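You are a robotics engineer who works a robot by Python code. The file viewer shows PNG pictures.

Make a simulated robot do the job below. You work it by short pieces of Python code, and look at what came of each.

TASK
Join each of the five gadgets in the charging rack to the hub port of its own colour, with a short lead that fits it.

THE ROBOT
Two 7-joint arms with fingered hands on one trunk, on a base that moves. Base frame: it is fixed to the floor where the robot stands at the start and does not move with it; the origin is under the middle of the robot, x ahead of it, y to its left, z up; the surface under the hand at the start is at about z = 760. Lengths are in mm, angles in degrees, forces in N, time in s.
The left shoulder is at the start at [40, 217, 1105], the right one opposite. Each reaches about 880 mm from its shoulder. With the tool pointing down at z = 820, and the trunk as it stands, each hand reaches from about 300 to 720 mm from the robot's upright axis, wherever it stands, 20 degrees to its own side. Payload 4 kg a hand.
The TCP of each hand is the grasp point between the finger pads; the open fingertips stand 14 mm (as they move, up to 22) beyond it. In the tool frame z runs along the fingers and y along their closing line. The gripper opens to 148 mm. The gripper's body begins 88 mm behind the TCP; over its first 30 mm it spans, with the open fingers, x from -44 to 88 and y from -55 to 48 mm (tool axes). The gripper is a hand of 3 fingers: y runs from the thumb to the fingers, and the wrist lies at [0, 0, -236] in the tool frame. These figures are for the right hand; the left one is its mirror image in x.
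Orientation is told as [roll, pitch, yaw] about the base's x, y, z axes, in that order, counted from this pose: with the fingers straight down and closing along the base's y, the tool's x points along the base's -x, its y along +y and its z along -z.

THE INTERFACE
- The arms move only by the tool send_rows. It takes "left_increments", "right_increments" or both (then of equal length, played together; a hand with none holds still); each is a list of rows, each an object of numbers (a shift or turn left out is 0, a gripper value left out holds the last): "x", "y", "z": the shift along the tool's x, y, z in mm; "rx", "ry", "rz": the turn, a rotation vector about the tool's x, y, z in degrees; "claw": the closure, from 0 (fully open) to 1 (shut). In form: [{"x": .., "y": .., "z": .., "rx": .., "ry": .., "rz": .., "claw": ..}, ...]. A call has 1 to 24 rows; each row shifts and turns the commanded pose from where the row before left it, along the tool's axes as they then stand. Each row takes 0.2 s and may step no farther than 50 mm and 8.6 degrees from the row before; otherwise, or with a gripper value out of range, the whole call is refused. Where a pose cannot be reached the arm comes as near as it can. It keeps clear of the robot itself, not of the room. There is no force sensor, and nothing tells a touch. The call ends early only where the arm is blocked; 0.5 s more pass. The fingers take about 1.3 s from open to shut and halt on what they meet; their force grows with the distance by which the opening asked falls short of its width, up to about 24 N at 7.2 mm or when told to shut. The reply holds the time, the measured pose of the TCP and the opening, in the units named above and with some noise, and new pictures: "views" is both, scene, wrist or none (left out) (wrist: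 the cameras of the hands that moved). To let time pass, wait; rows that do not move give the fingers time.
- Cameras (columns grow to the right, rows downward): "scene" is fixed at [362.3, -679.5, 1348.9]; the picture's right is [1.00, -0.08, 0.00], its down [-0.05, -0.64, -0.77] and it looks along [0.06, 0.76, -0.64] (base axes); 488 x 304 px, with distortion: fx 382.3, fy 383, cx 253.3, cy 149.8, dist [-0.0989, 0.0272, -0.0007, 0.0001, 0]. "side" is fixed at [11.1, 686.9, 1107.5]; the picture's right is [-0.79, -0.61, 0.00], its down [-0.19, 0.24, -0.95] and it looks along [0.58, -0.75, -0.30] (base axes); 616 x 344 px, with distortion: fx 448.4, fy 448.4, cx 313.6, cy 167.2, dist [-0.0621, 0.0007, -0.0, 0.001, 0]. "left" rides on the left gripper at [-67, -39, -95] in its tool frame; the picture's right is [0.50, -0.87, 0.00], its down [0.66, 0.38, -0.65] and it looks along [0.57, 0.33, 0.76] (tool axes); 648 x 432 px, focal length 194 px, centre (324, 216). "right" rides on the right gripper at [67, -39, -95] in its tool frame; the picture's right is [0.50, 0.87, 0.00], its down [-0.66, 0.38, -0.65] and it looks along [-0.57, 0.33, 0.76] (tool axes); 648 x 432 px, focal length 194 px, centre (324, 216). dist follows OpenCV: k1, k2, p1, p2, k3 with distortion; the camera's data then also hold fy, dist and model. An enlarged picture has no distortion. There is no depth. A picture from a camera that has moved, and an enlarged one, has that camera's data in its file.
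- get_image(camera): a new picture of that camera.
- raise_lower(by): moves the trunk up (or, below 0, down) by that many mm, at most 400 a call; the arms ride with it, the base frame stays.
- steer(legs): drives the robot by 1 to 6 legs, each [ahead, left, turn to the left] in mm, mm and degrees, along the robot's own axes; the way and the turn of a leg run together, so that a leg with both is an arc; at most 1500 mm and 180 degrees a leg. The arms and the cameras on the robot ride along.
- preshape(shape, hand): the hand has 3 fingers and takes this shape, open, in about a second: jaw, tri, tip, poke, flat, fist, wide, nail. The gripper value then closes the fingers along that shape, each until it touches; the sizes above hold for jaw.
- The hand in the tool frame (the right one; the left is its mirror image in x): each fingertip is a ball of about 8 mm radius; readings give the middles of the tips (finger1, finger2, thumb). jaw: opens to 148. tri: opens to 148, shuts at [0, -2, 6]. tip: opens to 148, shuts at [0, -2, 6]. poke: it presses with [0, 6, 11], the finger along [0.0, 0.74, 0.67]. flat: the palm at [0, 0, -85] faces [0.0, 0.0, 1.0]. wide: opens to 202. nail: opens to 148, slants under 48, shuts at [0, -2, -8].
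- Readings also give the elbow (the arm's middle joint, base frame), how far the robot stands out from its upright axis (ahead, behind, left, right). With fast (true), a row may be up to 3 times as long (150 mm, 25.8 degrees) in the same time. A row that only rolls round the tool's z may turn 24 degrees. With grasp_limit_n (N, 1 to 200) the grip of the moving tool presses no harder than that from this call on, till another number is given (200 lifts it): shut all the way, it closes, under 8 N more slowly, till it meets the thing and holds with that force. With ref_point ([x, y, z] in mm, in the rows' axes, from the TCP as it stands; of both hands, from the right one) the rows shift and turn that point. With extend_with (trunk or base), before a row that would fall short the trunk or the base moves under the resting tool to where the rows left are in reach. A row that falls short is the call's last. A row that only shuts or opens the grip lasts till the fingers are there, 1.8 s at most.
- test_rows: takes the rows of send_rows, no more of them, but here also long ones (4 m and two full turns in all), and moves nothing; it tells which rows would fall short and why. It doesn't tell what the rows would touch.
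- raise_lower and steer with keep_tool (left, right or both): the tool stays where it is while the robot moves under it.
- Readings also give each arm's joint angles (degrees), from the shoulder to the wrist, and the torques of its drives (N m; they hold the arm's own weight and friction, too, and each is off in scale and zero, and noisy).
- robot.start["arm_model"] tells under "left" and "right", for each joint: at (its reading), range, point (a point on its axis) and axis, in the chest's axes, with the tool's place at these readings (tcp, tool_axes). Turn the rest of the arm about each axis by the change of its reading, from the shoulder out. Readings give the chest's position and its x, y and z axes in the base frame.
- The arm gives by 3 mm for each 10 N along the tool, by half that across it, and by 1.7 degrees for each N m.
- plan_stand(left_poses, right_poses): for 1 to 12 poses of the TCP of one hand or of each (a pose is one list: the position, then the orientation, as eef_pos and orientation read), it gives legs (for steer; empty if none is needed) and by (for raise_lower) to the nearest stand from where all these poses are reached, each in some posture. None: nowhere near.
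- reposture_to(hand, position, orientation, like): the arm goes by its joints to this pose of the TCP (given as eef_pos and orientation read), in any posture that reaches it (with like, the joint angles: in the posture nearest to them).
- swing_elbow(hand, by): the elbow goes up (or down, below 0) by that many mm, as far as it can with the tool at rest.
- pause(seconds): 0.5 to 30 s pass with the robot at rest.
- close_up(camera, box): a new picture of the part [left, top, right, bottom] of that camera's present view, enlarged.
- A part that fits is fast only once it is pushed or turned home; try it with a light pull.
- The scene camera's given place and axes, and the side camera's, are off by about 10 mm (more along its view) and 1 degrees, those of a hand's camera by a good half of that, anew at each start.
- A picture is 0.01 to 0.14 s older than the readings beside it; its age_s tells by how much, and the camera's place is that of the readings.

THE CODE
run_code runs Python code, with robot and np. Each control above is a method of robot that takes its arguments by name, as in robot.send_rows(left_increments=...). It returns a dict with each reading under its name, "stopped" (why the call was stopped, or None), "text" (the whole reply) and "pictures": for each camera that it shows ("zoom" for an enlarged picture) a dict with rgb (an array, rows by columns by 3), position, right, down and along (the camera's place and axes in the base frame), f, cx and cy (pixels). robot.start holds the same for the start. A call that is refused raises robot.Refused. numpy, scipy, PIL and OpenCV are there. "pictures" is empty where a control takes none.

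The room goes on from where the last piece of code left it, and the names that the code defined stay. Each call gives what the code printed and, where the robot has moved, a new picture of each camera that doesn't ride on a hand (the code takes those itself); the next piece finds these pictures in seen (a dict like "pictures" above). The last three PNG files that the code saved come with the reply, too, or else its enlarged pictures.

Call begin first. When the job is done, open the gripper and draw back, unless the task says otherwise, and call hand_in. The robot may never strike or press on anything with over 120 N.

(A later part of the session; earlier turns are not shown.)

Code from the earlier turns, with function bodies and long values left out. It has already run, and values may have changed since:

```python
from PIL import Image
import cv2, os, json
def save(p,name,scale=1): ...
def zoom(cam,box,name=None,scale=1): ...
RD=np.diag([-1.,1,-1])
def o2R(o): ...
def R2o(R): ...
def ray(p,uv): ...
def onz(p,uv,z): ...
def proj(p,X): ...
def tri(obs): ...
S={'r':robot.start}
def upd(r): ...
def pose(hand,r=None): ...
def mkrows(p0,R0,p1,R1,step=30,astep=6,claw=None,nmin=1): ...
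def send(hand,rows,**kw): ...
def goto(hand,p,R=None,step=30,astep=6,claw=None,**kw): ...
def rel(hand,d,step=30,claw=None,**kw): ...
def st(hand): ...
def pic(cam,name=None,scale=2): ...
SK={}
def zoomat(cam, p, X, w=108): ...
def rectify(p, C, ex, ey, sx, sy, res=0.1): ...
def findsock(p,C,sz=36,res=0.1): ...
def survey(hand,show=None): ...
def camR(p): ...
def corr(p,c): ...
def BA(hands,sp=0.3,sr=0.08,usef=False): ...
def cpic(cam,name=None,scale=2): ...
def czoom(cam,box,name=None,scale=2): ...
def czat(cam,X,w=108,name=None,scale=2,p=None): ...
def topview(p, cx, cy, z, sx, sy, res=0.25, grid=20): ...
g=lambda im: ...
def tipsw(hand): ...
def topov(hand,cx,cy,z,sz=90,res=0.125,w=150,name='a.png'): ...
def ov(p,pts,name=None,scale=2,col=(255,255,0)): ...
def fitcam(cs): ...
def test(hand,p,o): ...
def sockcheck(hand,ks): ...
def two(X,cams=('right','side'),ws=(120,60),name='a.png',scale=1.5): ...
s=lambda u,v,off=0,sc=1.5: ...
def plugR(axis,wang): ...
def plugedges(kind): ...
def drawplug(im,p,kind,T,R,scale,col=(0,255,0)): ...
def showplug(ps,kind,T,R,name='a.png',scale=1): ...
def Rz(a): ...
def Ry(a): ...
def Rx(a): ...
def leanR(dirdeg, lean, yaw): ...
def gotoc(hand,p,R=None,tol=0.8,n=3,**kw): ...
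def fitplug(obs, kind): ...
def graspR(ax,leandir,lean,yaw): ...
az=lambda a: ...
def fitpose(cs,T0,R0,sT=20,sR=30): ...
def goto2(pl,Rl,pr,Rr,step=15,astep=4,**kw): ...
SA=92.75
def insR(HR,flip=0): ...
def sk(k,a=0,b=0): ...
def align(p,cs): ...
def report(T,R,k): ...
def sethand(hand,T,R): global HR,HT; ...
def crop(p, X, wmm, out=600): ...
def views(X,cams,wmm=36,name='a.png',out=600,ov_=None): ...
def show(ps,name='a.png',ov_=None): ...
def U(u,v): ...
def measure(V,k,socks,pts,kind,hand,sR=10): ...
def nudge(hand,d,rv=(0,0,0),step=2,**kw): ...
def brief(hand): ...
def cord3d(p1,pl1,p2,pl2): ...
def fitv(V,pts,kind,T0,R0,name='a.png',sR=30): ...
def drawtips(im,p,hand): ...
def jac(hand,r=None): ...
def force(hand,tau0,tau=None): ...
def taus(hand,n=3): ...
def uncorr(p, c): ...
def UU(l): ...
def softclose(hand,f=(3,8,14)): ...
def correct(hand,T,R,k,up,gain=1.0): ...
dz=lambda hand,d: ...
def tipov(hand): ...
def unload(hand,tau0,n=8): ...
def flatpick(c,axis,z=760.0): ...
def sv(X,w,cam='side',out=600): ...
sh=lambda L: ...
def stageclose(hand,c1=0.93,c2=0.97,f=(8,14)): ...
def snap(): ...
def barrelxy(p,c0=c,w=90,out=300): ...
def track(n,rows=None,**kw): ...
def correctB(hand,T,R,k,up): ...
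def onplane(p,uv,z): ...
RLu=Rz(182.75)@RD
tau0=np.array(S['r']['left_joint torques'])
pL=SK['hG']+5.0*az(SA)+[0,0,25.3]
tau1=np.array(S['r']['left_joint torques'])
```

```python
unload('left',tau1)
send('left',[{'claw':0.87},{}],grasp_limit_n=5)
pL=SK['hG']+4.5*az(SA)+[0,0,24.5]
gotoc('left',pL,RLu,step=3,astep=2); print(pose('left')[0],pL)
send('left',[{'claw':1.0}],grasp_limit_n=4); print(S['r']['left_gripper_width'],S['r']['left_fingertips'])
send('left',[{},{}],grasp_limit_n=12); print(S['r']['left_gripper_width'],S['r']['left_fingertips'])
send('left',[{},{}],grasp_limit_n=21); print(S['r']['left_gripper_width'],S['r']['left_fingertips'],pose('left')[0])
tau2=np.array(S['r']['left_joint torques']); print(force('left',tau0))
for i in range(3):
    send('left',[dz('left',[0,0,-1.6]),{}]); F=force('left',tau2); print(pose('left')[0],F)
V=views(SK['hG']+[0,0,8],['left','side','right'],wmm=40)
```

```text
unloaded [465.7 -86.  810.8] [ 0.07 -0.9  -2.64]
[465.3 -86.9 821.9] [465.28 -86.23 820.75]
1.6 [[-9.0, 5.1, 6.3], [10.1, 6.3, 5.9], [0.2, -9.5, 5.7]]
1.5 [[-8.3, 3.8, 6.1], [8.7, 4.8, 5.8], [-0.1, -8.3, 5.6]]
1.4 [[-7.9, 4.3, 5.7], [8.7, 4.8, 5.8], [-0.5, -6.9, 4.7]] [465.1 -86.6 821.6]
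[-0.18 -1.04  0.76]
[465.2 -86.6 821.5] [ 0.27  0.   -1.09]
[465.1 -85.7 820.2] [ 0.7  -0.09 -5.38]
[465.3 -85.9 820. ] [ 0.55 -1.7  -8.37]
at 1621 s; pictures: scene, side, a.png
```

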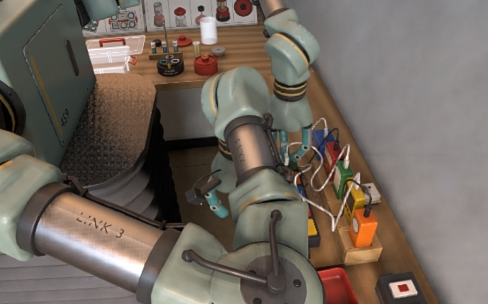

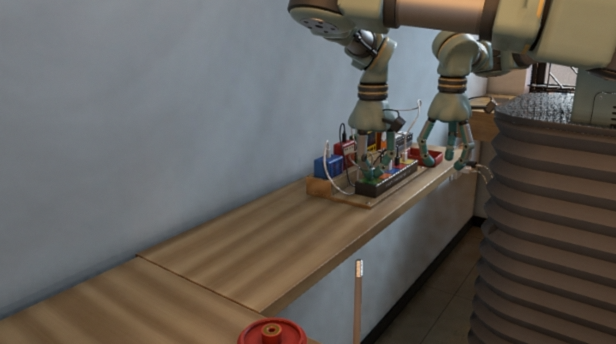

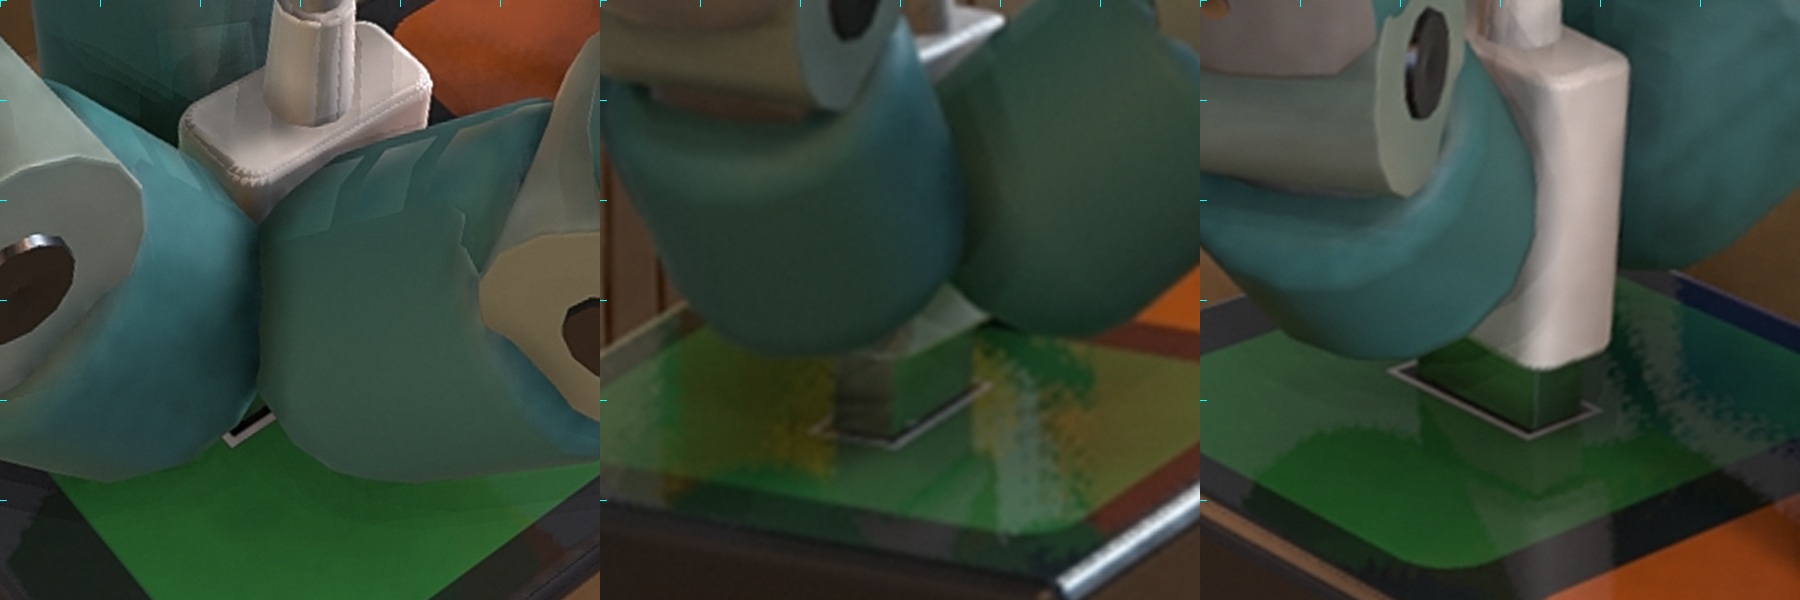

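```python
for i in range(7):
    send('left',[dz('left',[0,0.35 if i<3 else 0,-1.6]),{}]); F=force('left',tau2); print(pose('left')[0],F)
    if F[2]<-19 or pose('left')[0][2]<812.3: break
print(S['r']['left_fingertips'])
V=views(SK['hG']+[0,0,8],['left','side','right'],wmm=40)
```

```text
[466.  -85.1 819.4] [ 0.99 -0.09 -9.79]
[465.3 -86.4 819. ] [  0.81  -1.38 -12.89]
[465.8 -85.8 818.2] [  1.31  -1.28 -13.54]
[465.6 -85.7 817.8] [  0.88  -1.64 -14.61]
[465.5 -84.4 813.6] [  1.36  -1.57 -12.03]
[465.8 -85.4 813.7] [  1.92  -1.88 -14.18]
[464.9 -84.8 811.5] [  2.01  -2.32 -15.38]
[[-7.8, 2.2, 4.7], [9.1, 4.2, 5.3], [-0.1, -5.6, 4.7]]
at 1625 s; pictures: scene, side, a.png
```

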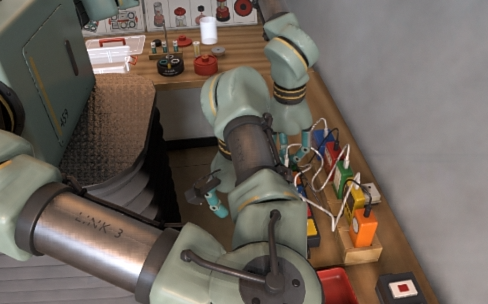

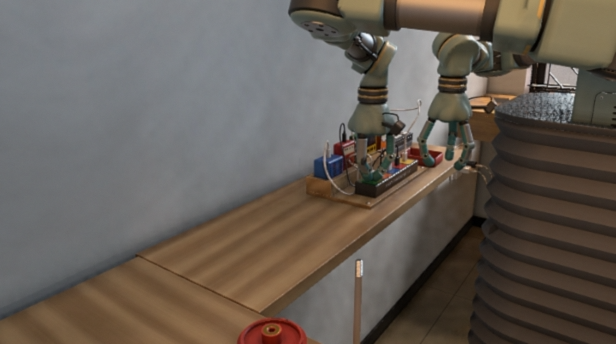

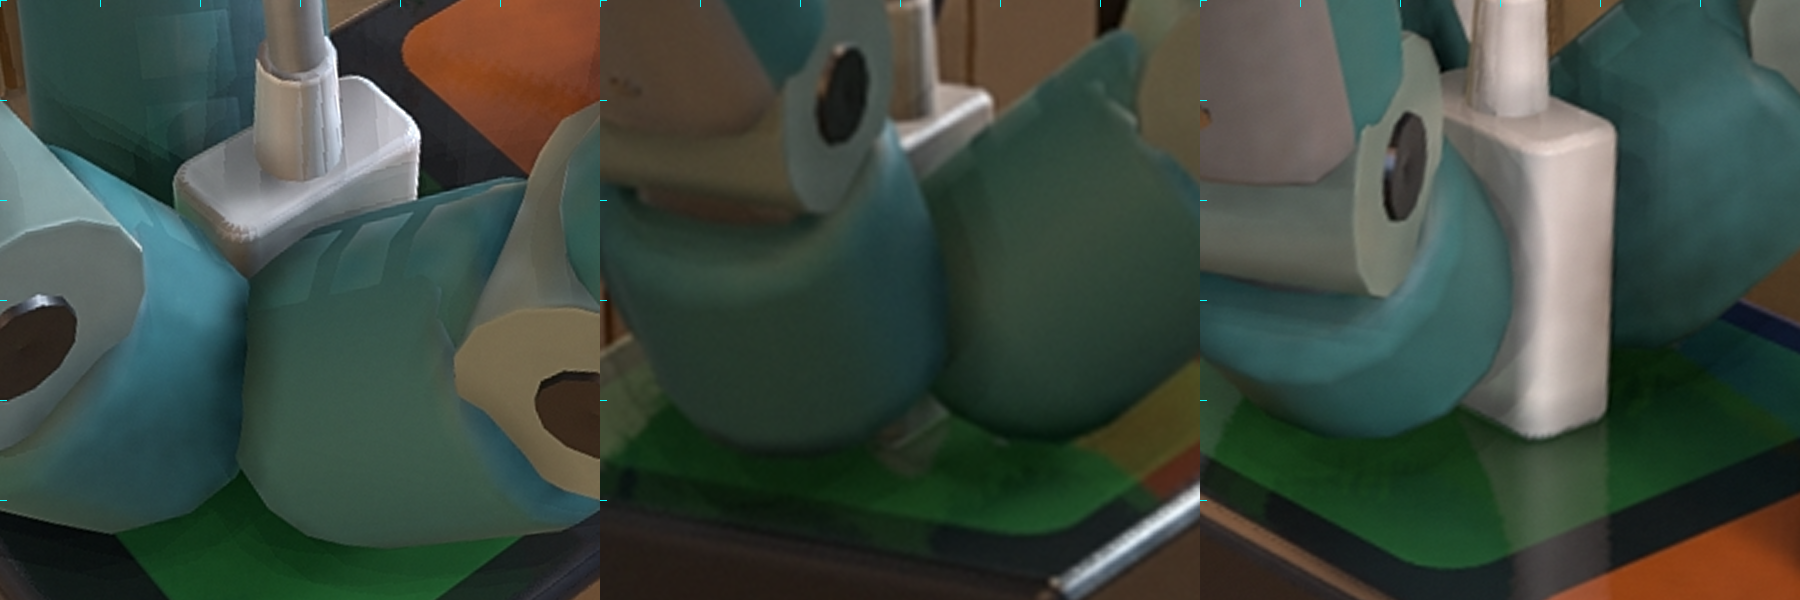

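```python
for i in range(2):
    send('left',[dz('left',[0,0,-1.2]),{}]); F=force('left',tau2); print(pose('left')[0],F)
V=views(SK['hG']+[0,0,8],['side','right'],wmm=40,name='b.png')
unload('left',tau2)
send('left',[{'claw':0.88},{'claw':0.8},{}])
V=views([488,-90,835],['left','scene','right'],wmm=130)
```

```text
[465.  -84.6 811.1] [  3.29  -2.86 -18.18]
[465.3 -85.5 812. ] [  2.36  -4.43 -20.79]
unloaded [465.7 -83.6 812.8] [ 0.99 -1.94 -1.88]
at 1630 s; pictures: scene, side, b.png, a.png
```

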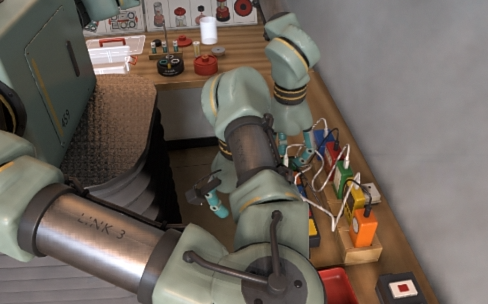

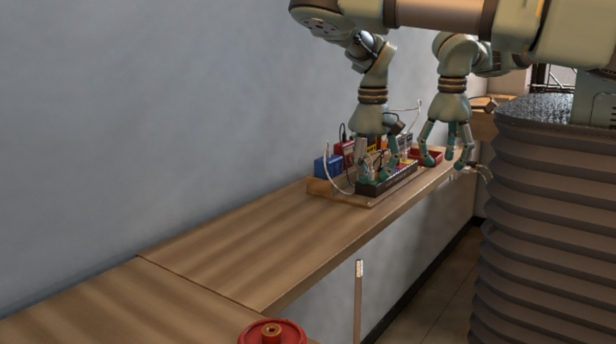

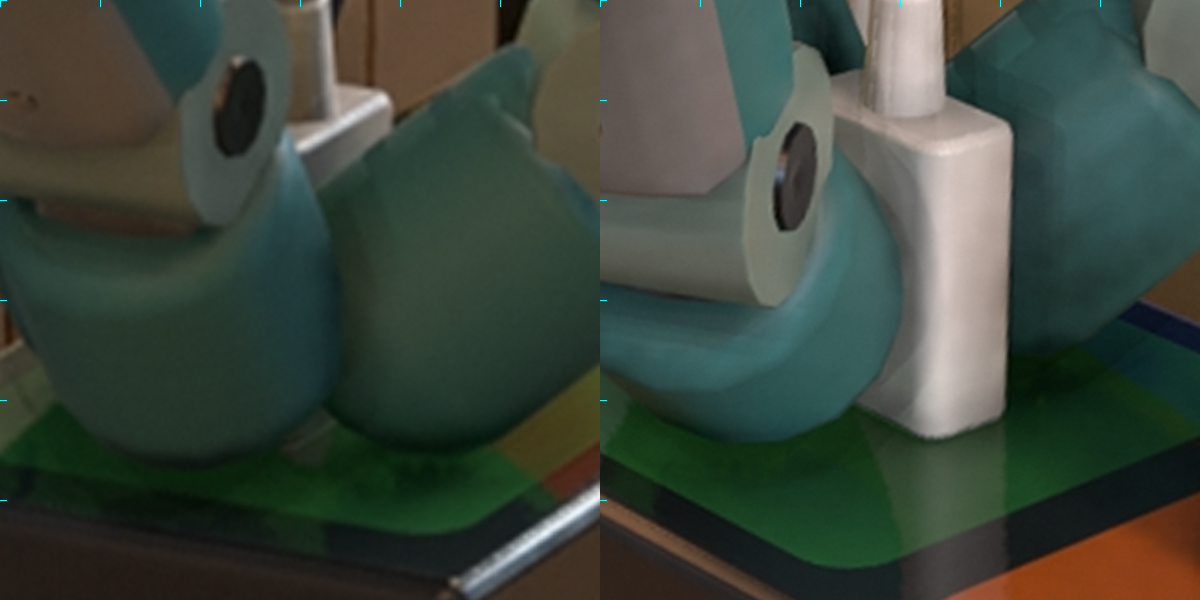

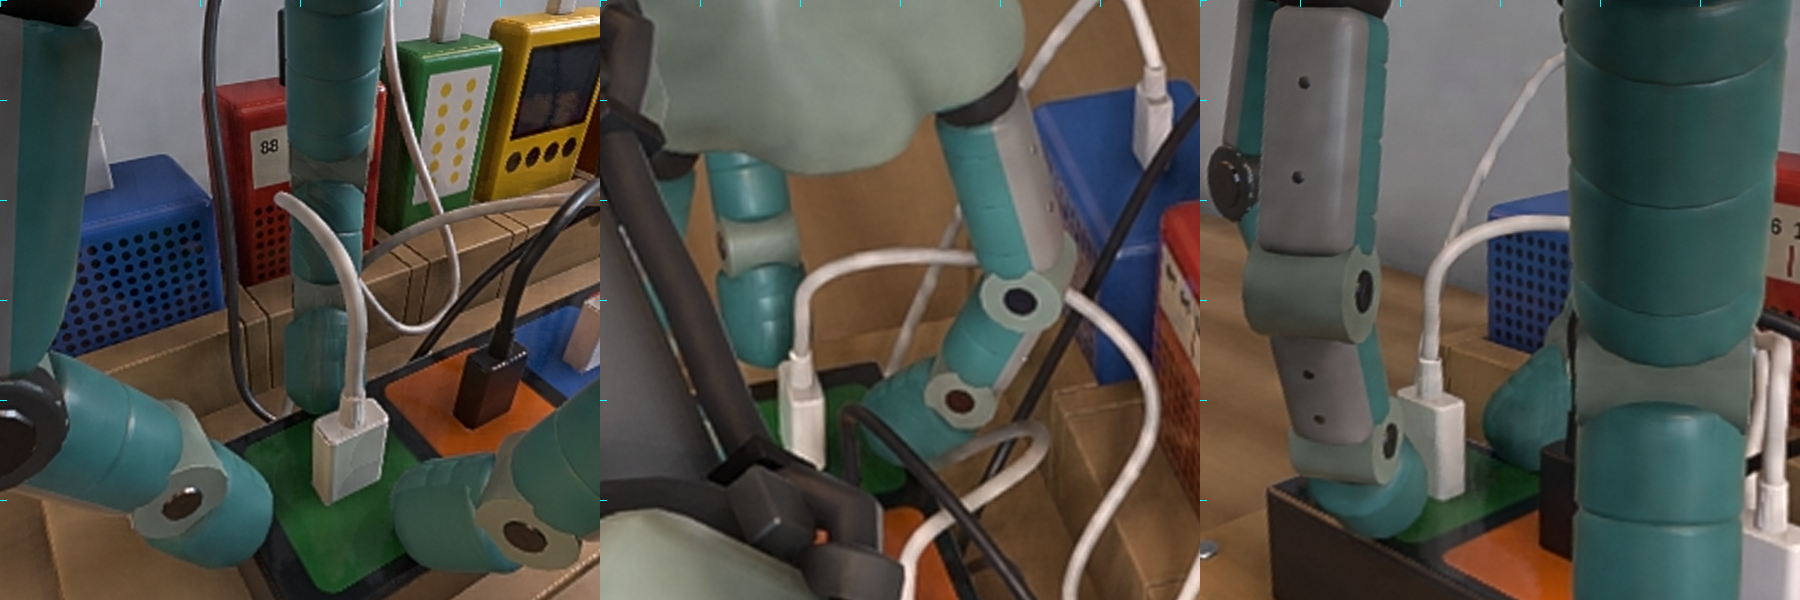

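```python
p0=pose('left')[0]
goto('left',p0+[-1,-3,12],Rz(155)@RD,step=3,astep=4)
V=views([488,-90,835],['left','scene'],wmm=130,name='b.png')
goto('left',p0+[-3,-4,36],Rz(155)@RD,step=4)
V=views([488,-90,840],['left','scene','right'],wmm=130)
```

```text
at 1634 s; pictures: scene, side, b.png, a.png
```

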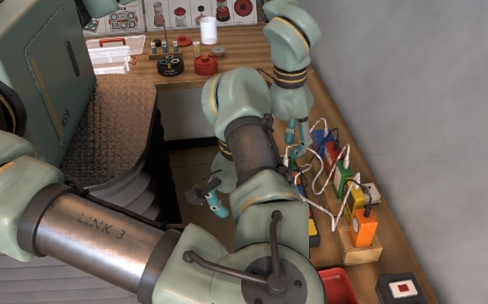

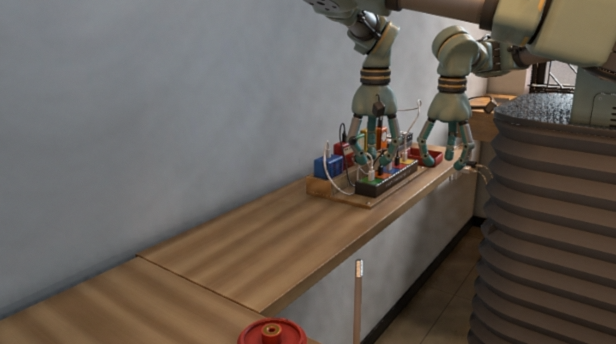

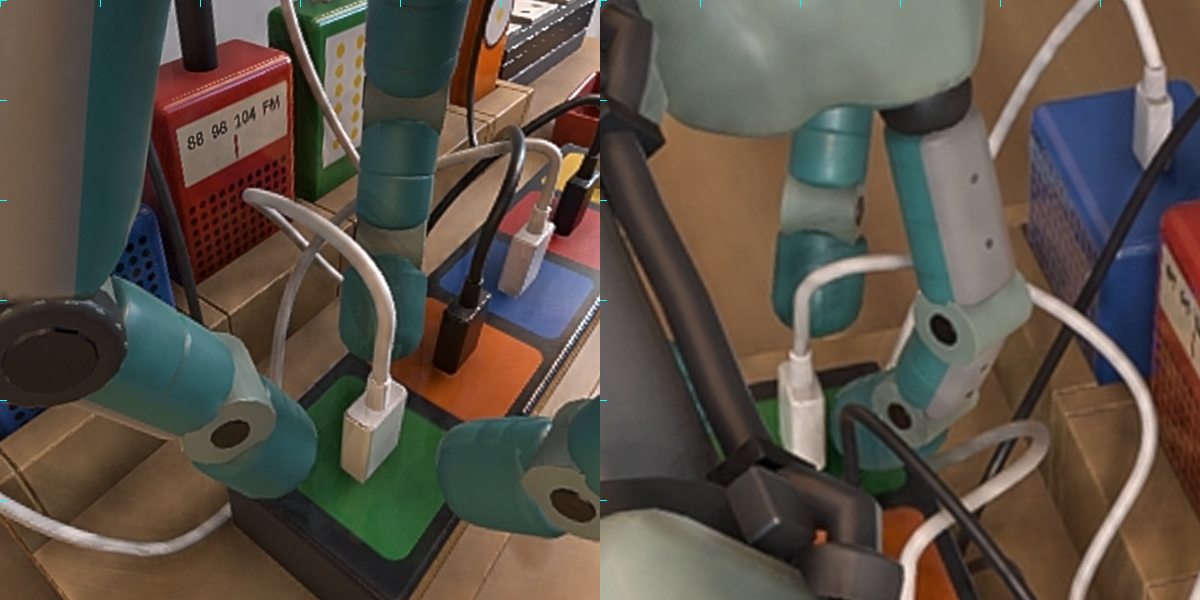

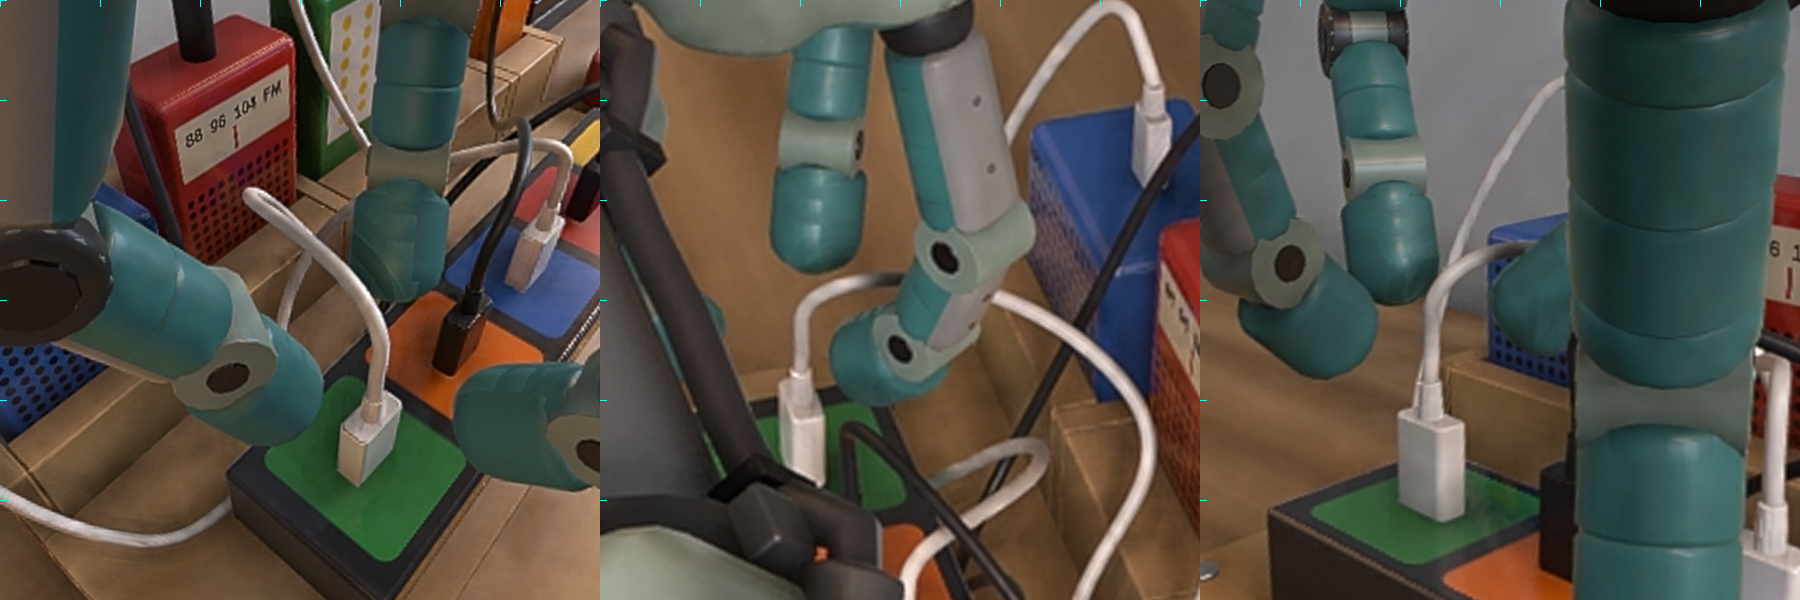

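```python
rel('left',[-4,0,100],step=10)
goto('left',[400,170,1000],Rz(120)@RD,step=25,claw=0.3)
upd(robot.pause(seconds=2))
def tile(ks,cam,dzz,w,name):
    ims=[views(SK[k]+[0,0,dzz],[cam],wmm=w,out=360,name='t.png')[0]['rgb'] for k in ks]; return np.hstack(ims)
G=['gB','gR','gG','gY','gO']; H=['hG','hO','hB','hR','hY']
im=np.vstack([tile(G,'side',10,40,''),tile(H,'side',10,40,'')])
Image.fromarray(im).save('b.png')
W=sv([510,-170,850],300); show([W],'a.png')
```

```text
at 1642 s; pictures: scene, side, t.png, b.png, a.png
```

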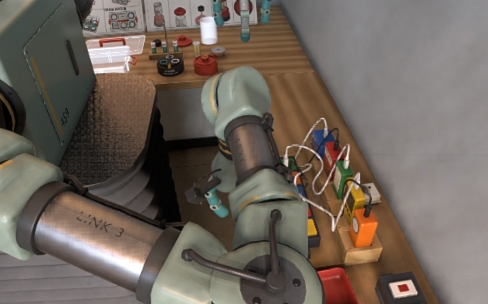

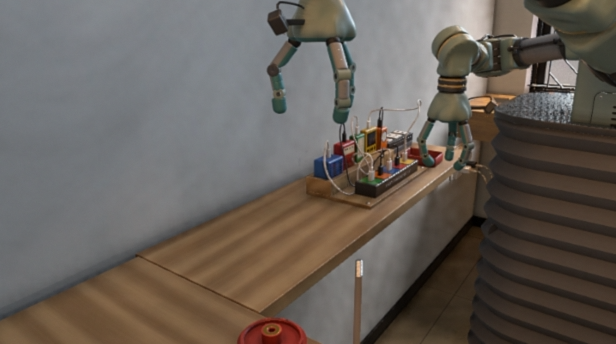

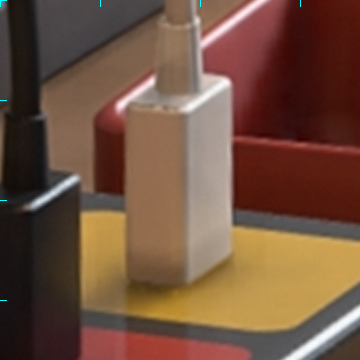

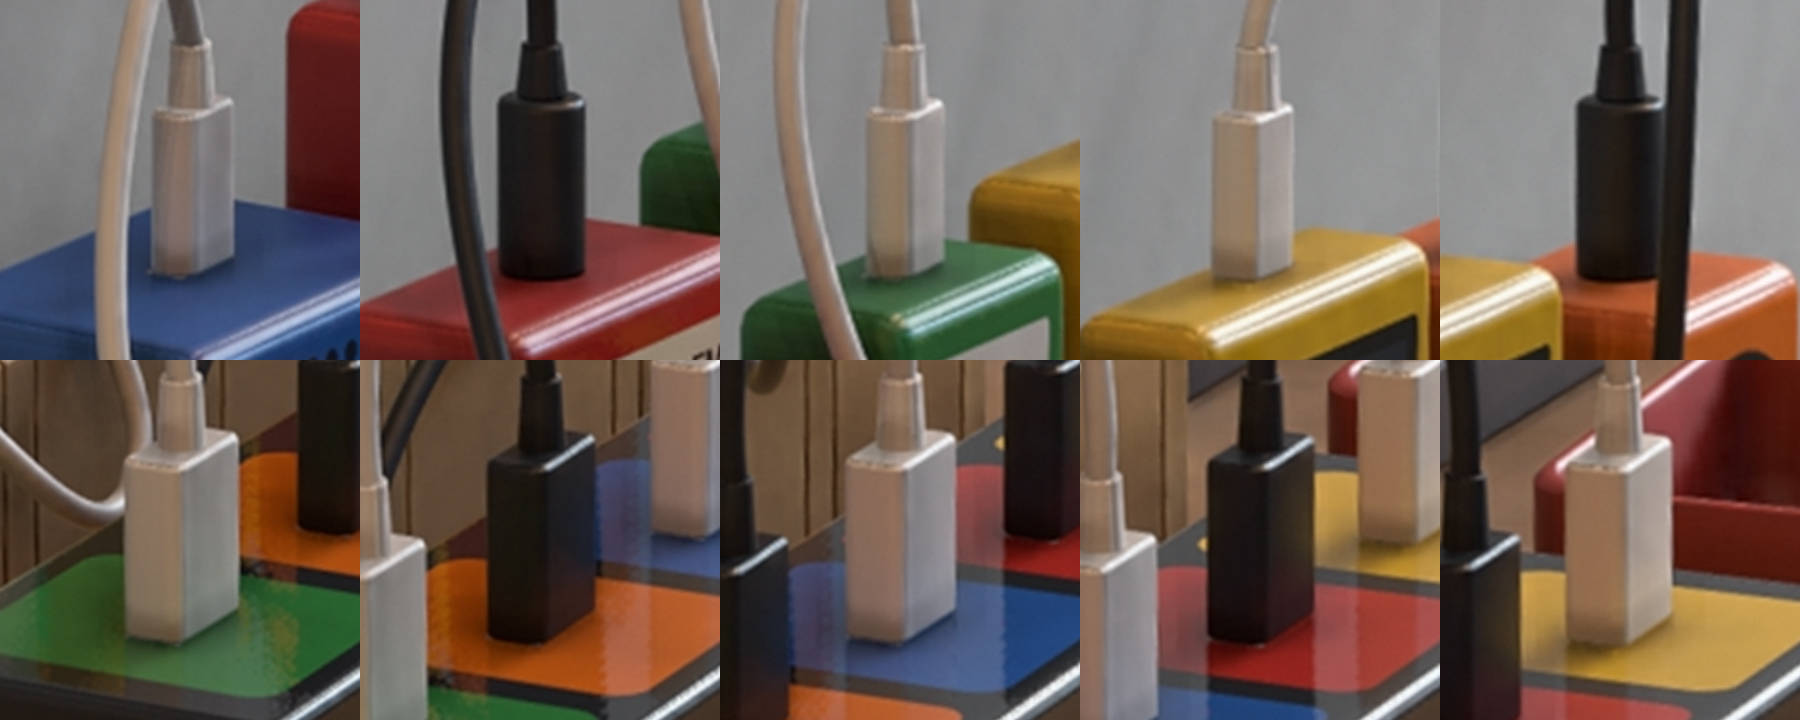

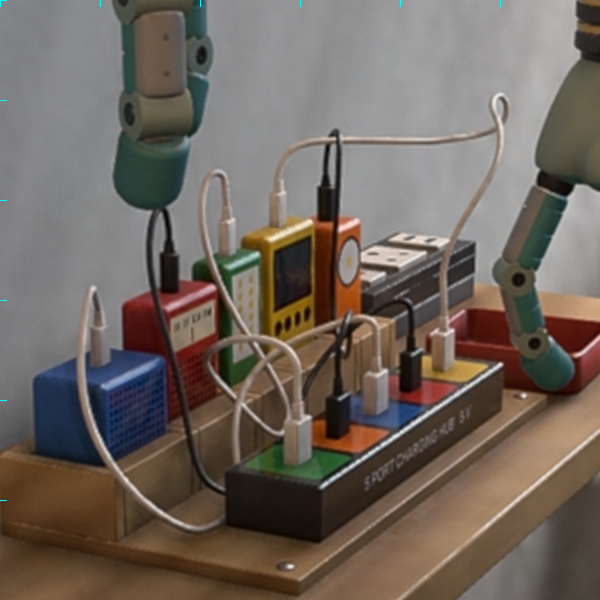

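```python
goto('right',[360,-260,940],Rz(10)@RD,step=20)
goto('right',[350,-420,1020],Rz(10)@RD,step=25)
goto('left',[360,200,1020],Rz(60)@RD,step=25,astep=8)
upd(robot.send_rows(left_increments=[{'claw':0.0}],right_increments=[{'claw':0.0}],grasp_limit_n=200))
upd(robot.pause(seconds=8))
print(pose('left')[0],pose('right')[0],S['r']['left_gripper_width'],S['r']['right_gripper_width'])
im=np.vstack([tile(G,'side',10,40,''),tile(H,'side',10,40,'')]); Image.fromarray(im).save('b.png')
W=sv([510,-170,850],300); W2=crop(cpic('right'),[510,-170,840],330,600); W3=crop(cpic('left'),[510,-170,840],330,600); show([W,W2,W3],'a.png')
s0=robot.start['pictures']; 
A=np.hstack([cv2.resize(s0['side']['rgb'],(924,516)),cv2.resize(s0['scene']['rgb'],(828,516))]); B=np.hstack([cv2.resize(pic('side')['rgb'],(924,516)),cv2.resize(pic('scene')['rgb'],(828,516))])
Image.fromarray(np.vstack([A,B])).save('c.png')
```

```text
[ 361.6  199.6 1019.5] [ 348.6 -422.2 1020.3] 147.0 146.0
at 1658 s; pictures: scene, side, b.png, a.png, c.png
```

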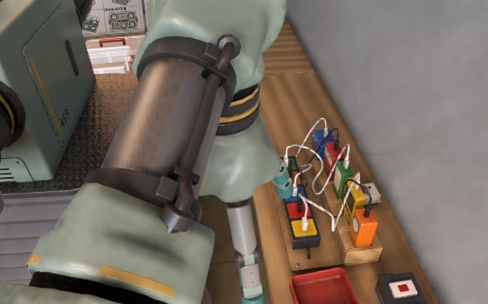

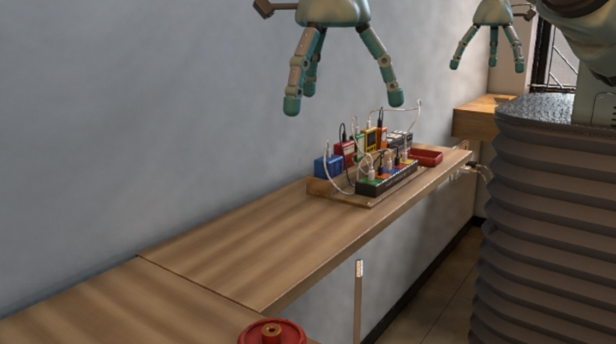

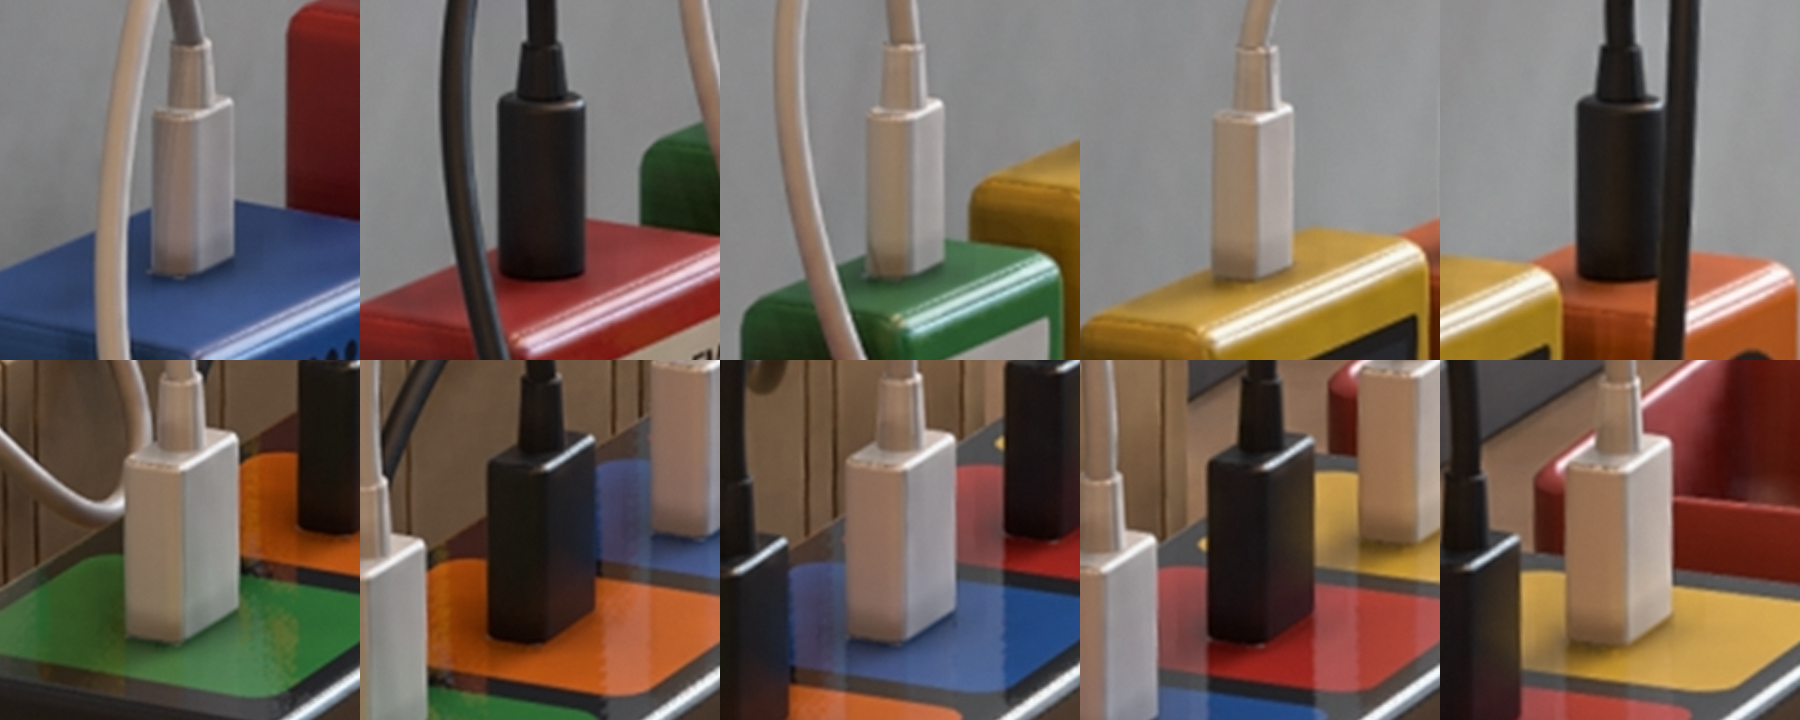

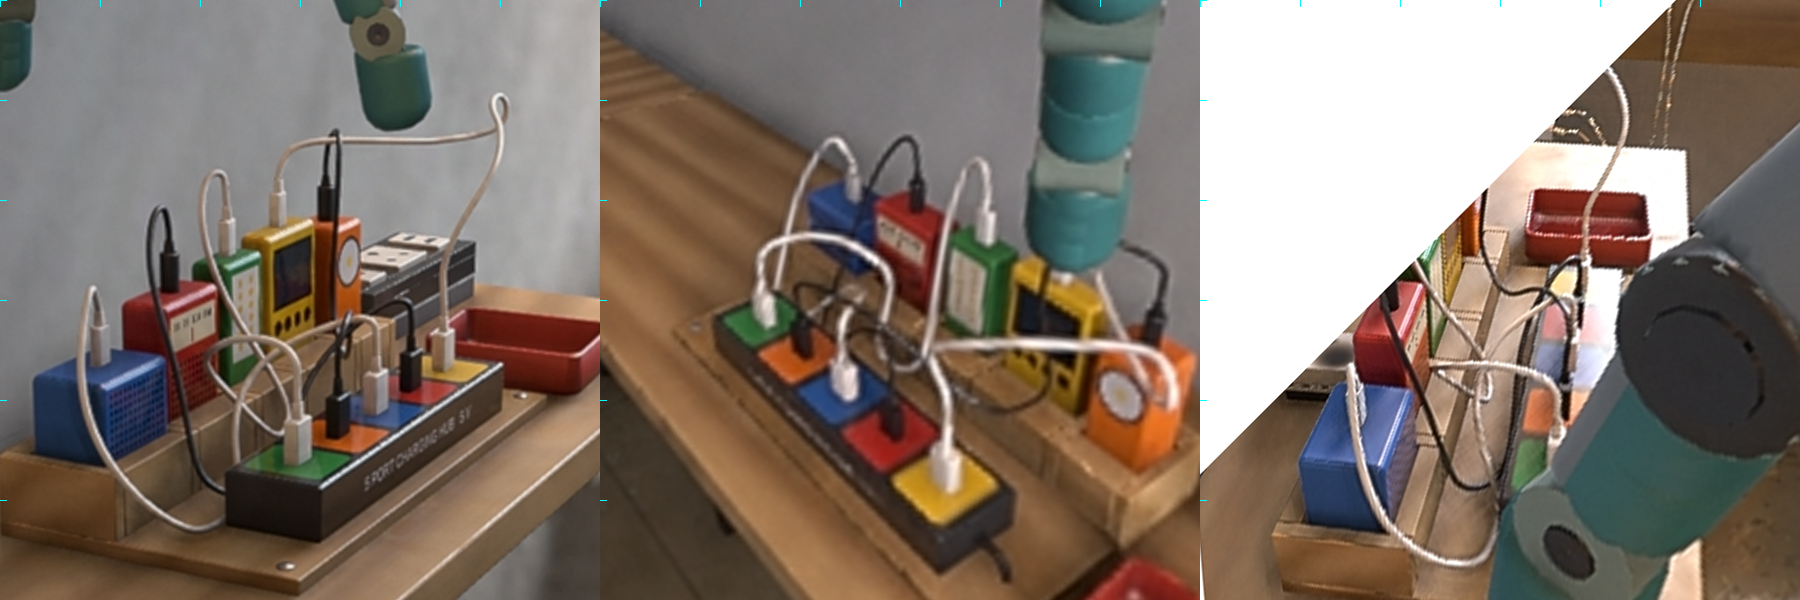

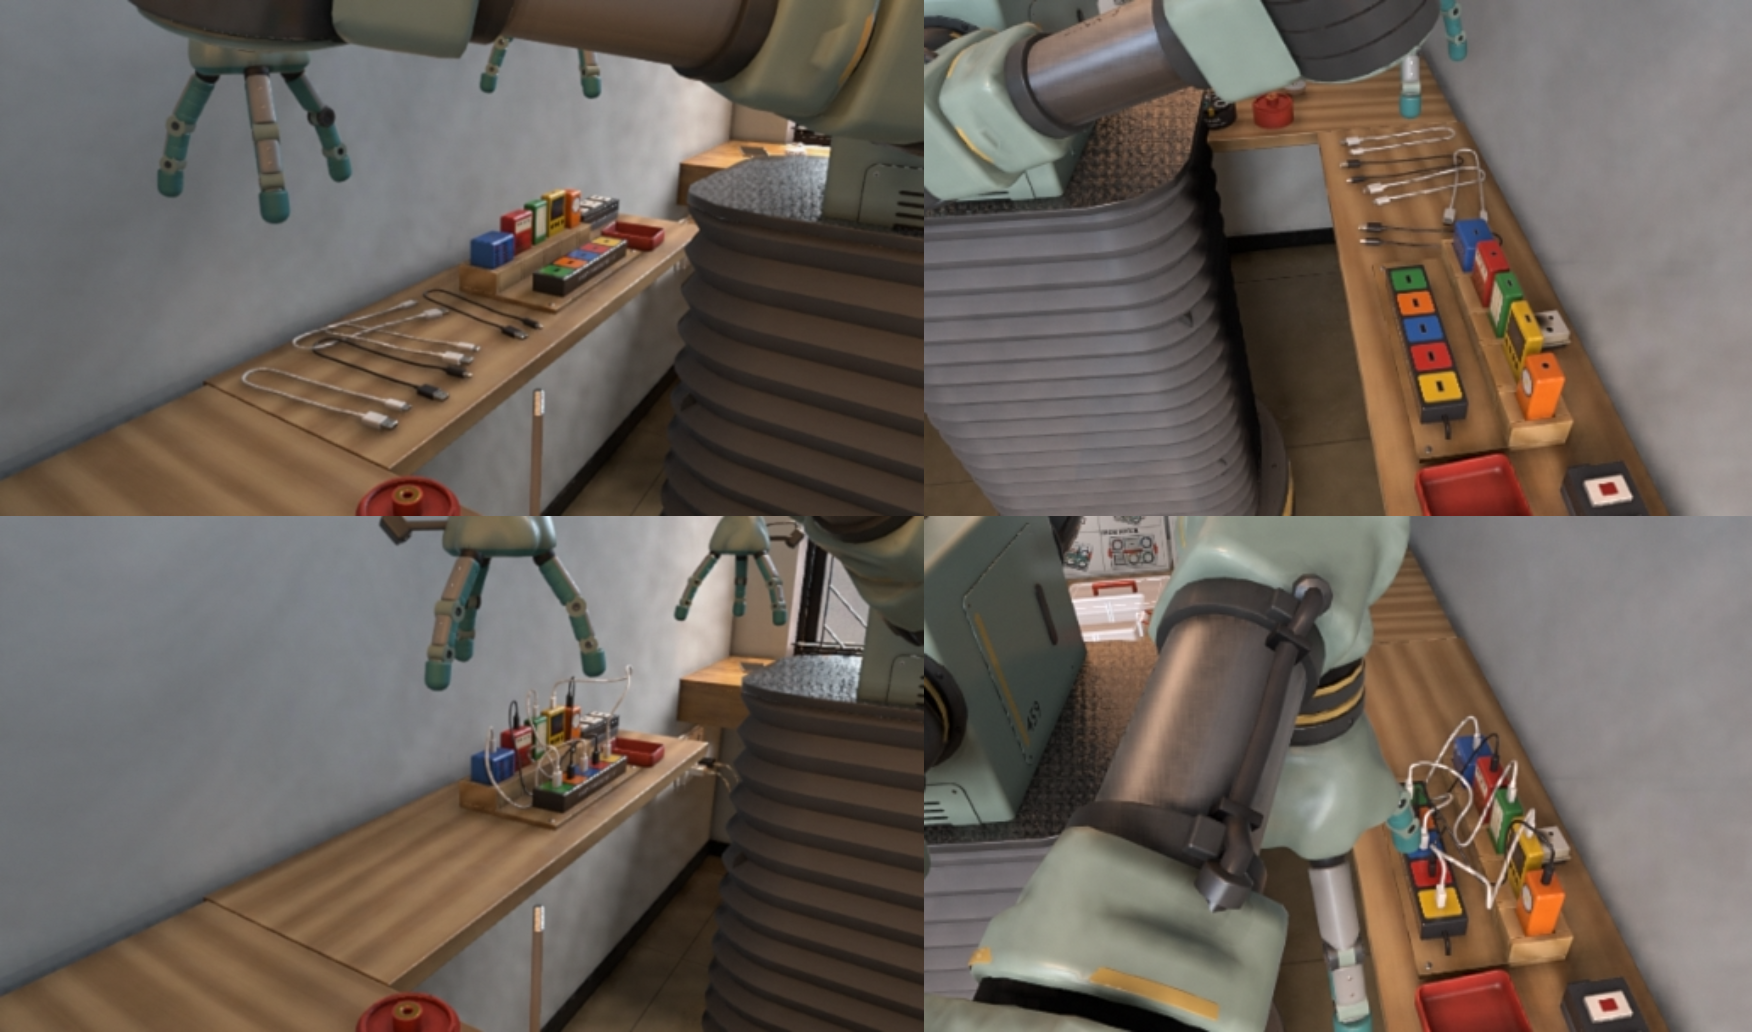

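Request:
hand_in()

```text
Handed in.
```

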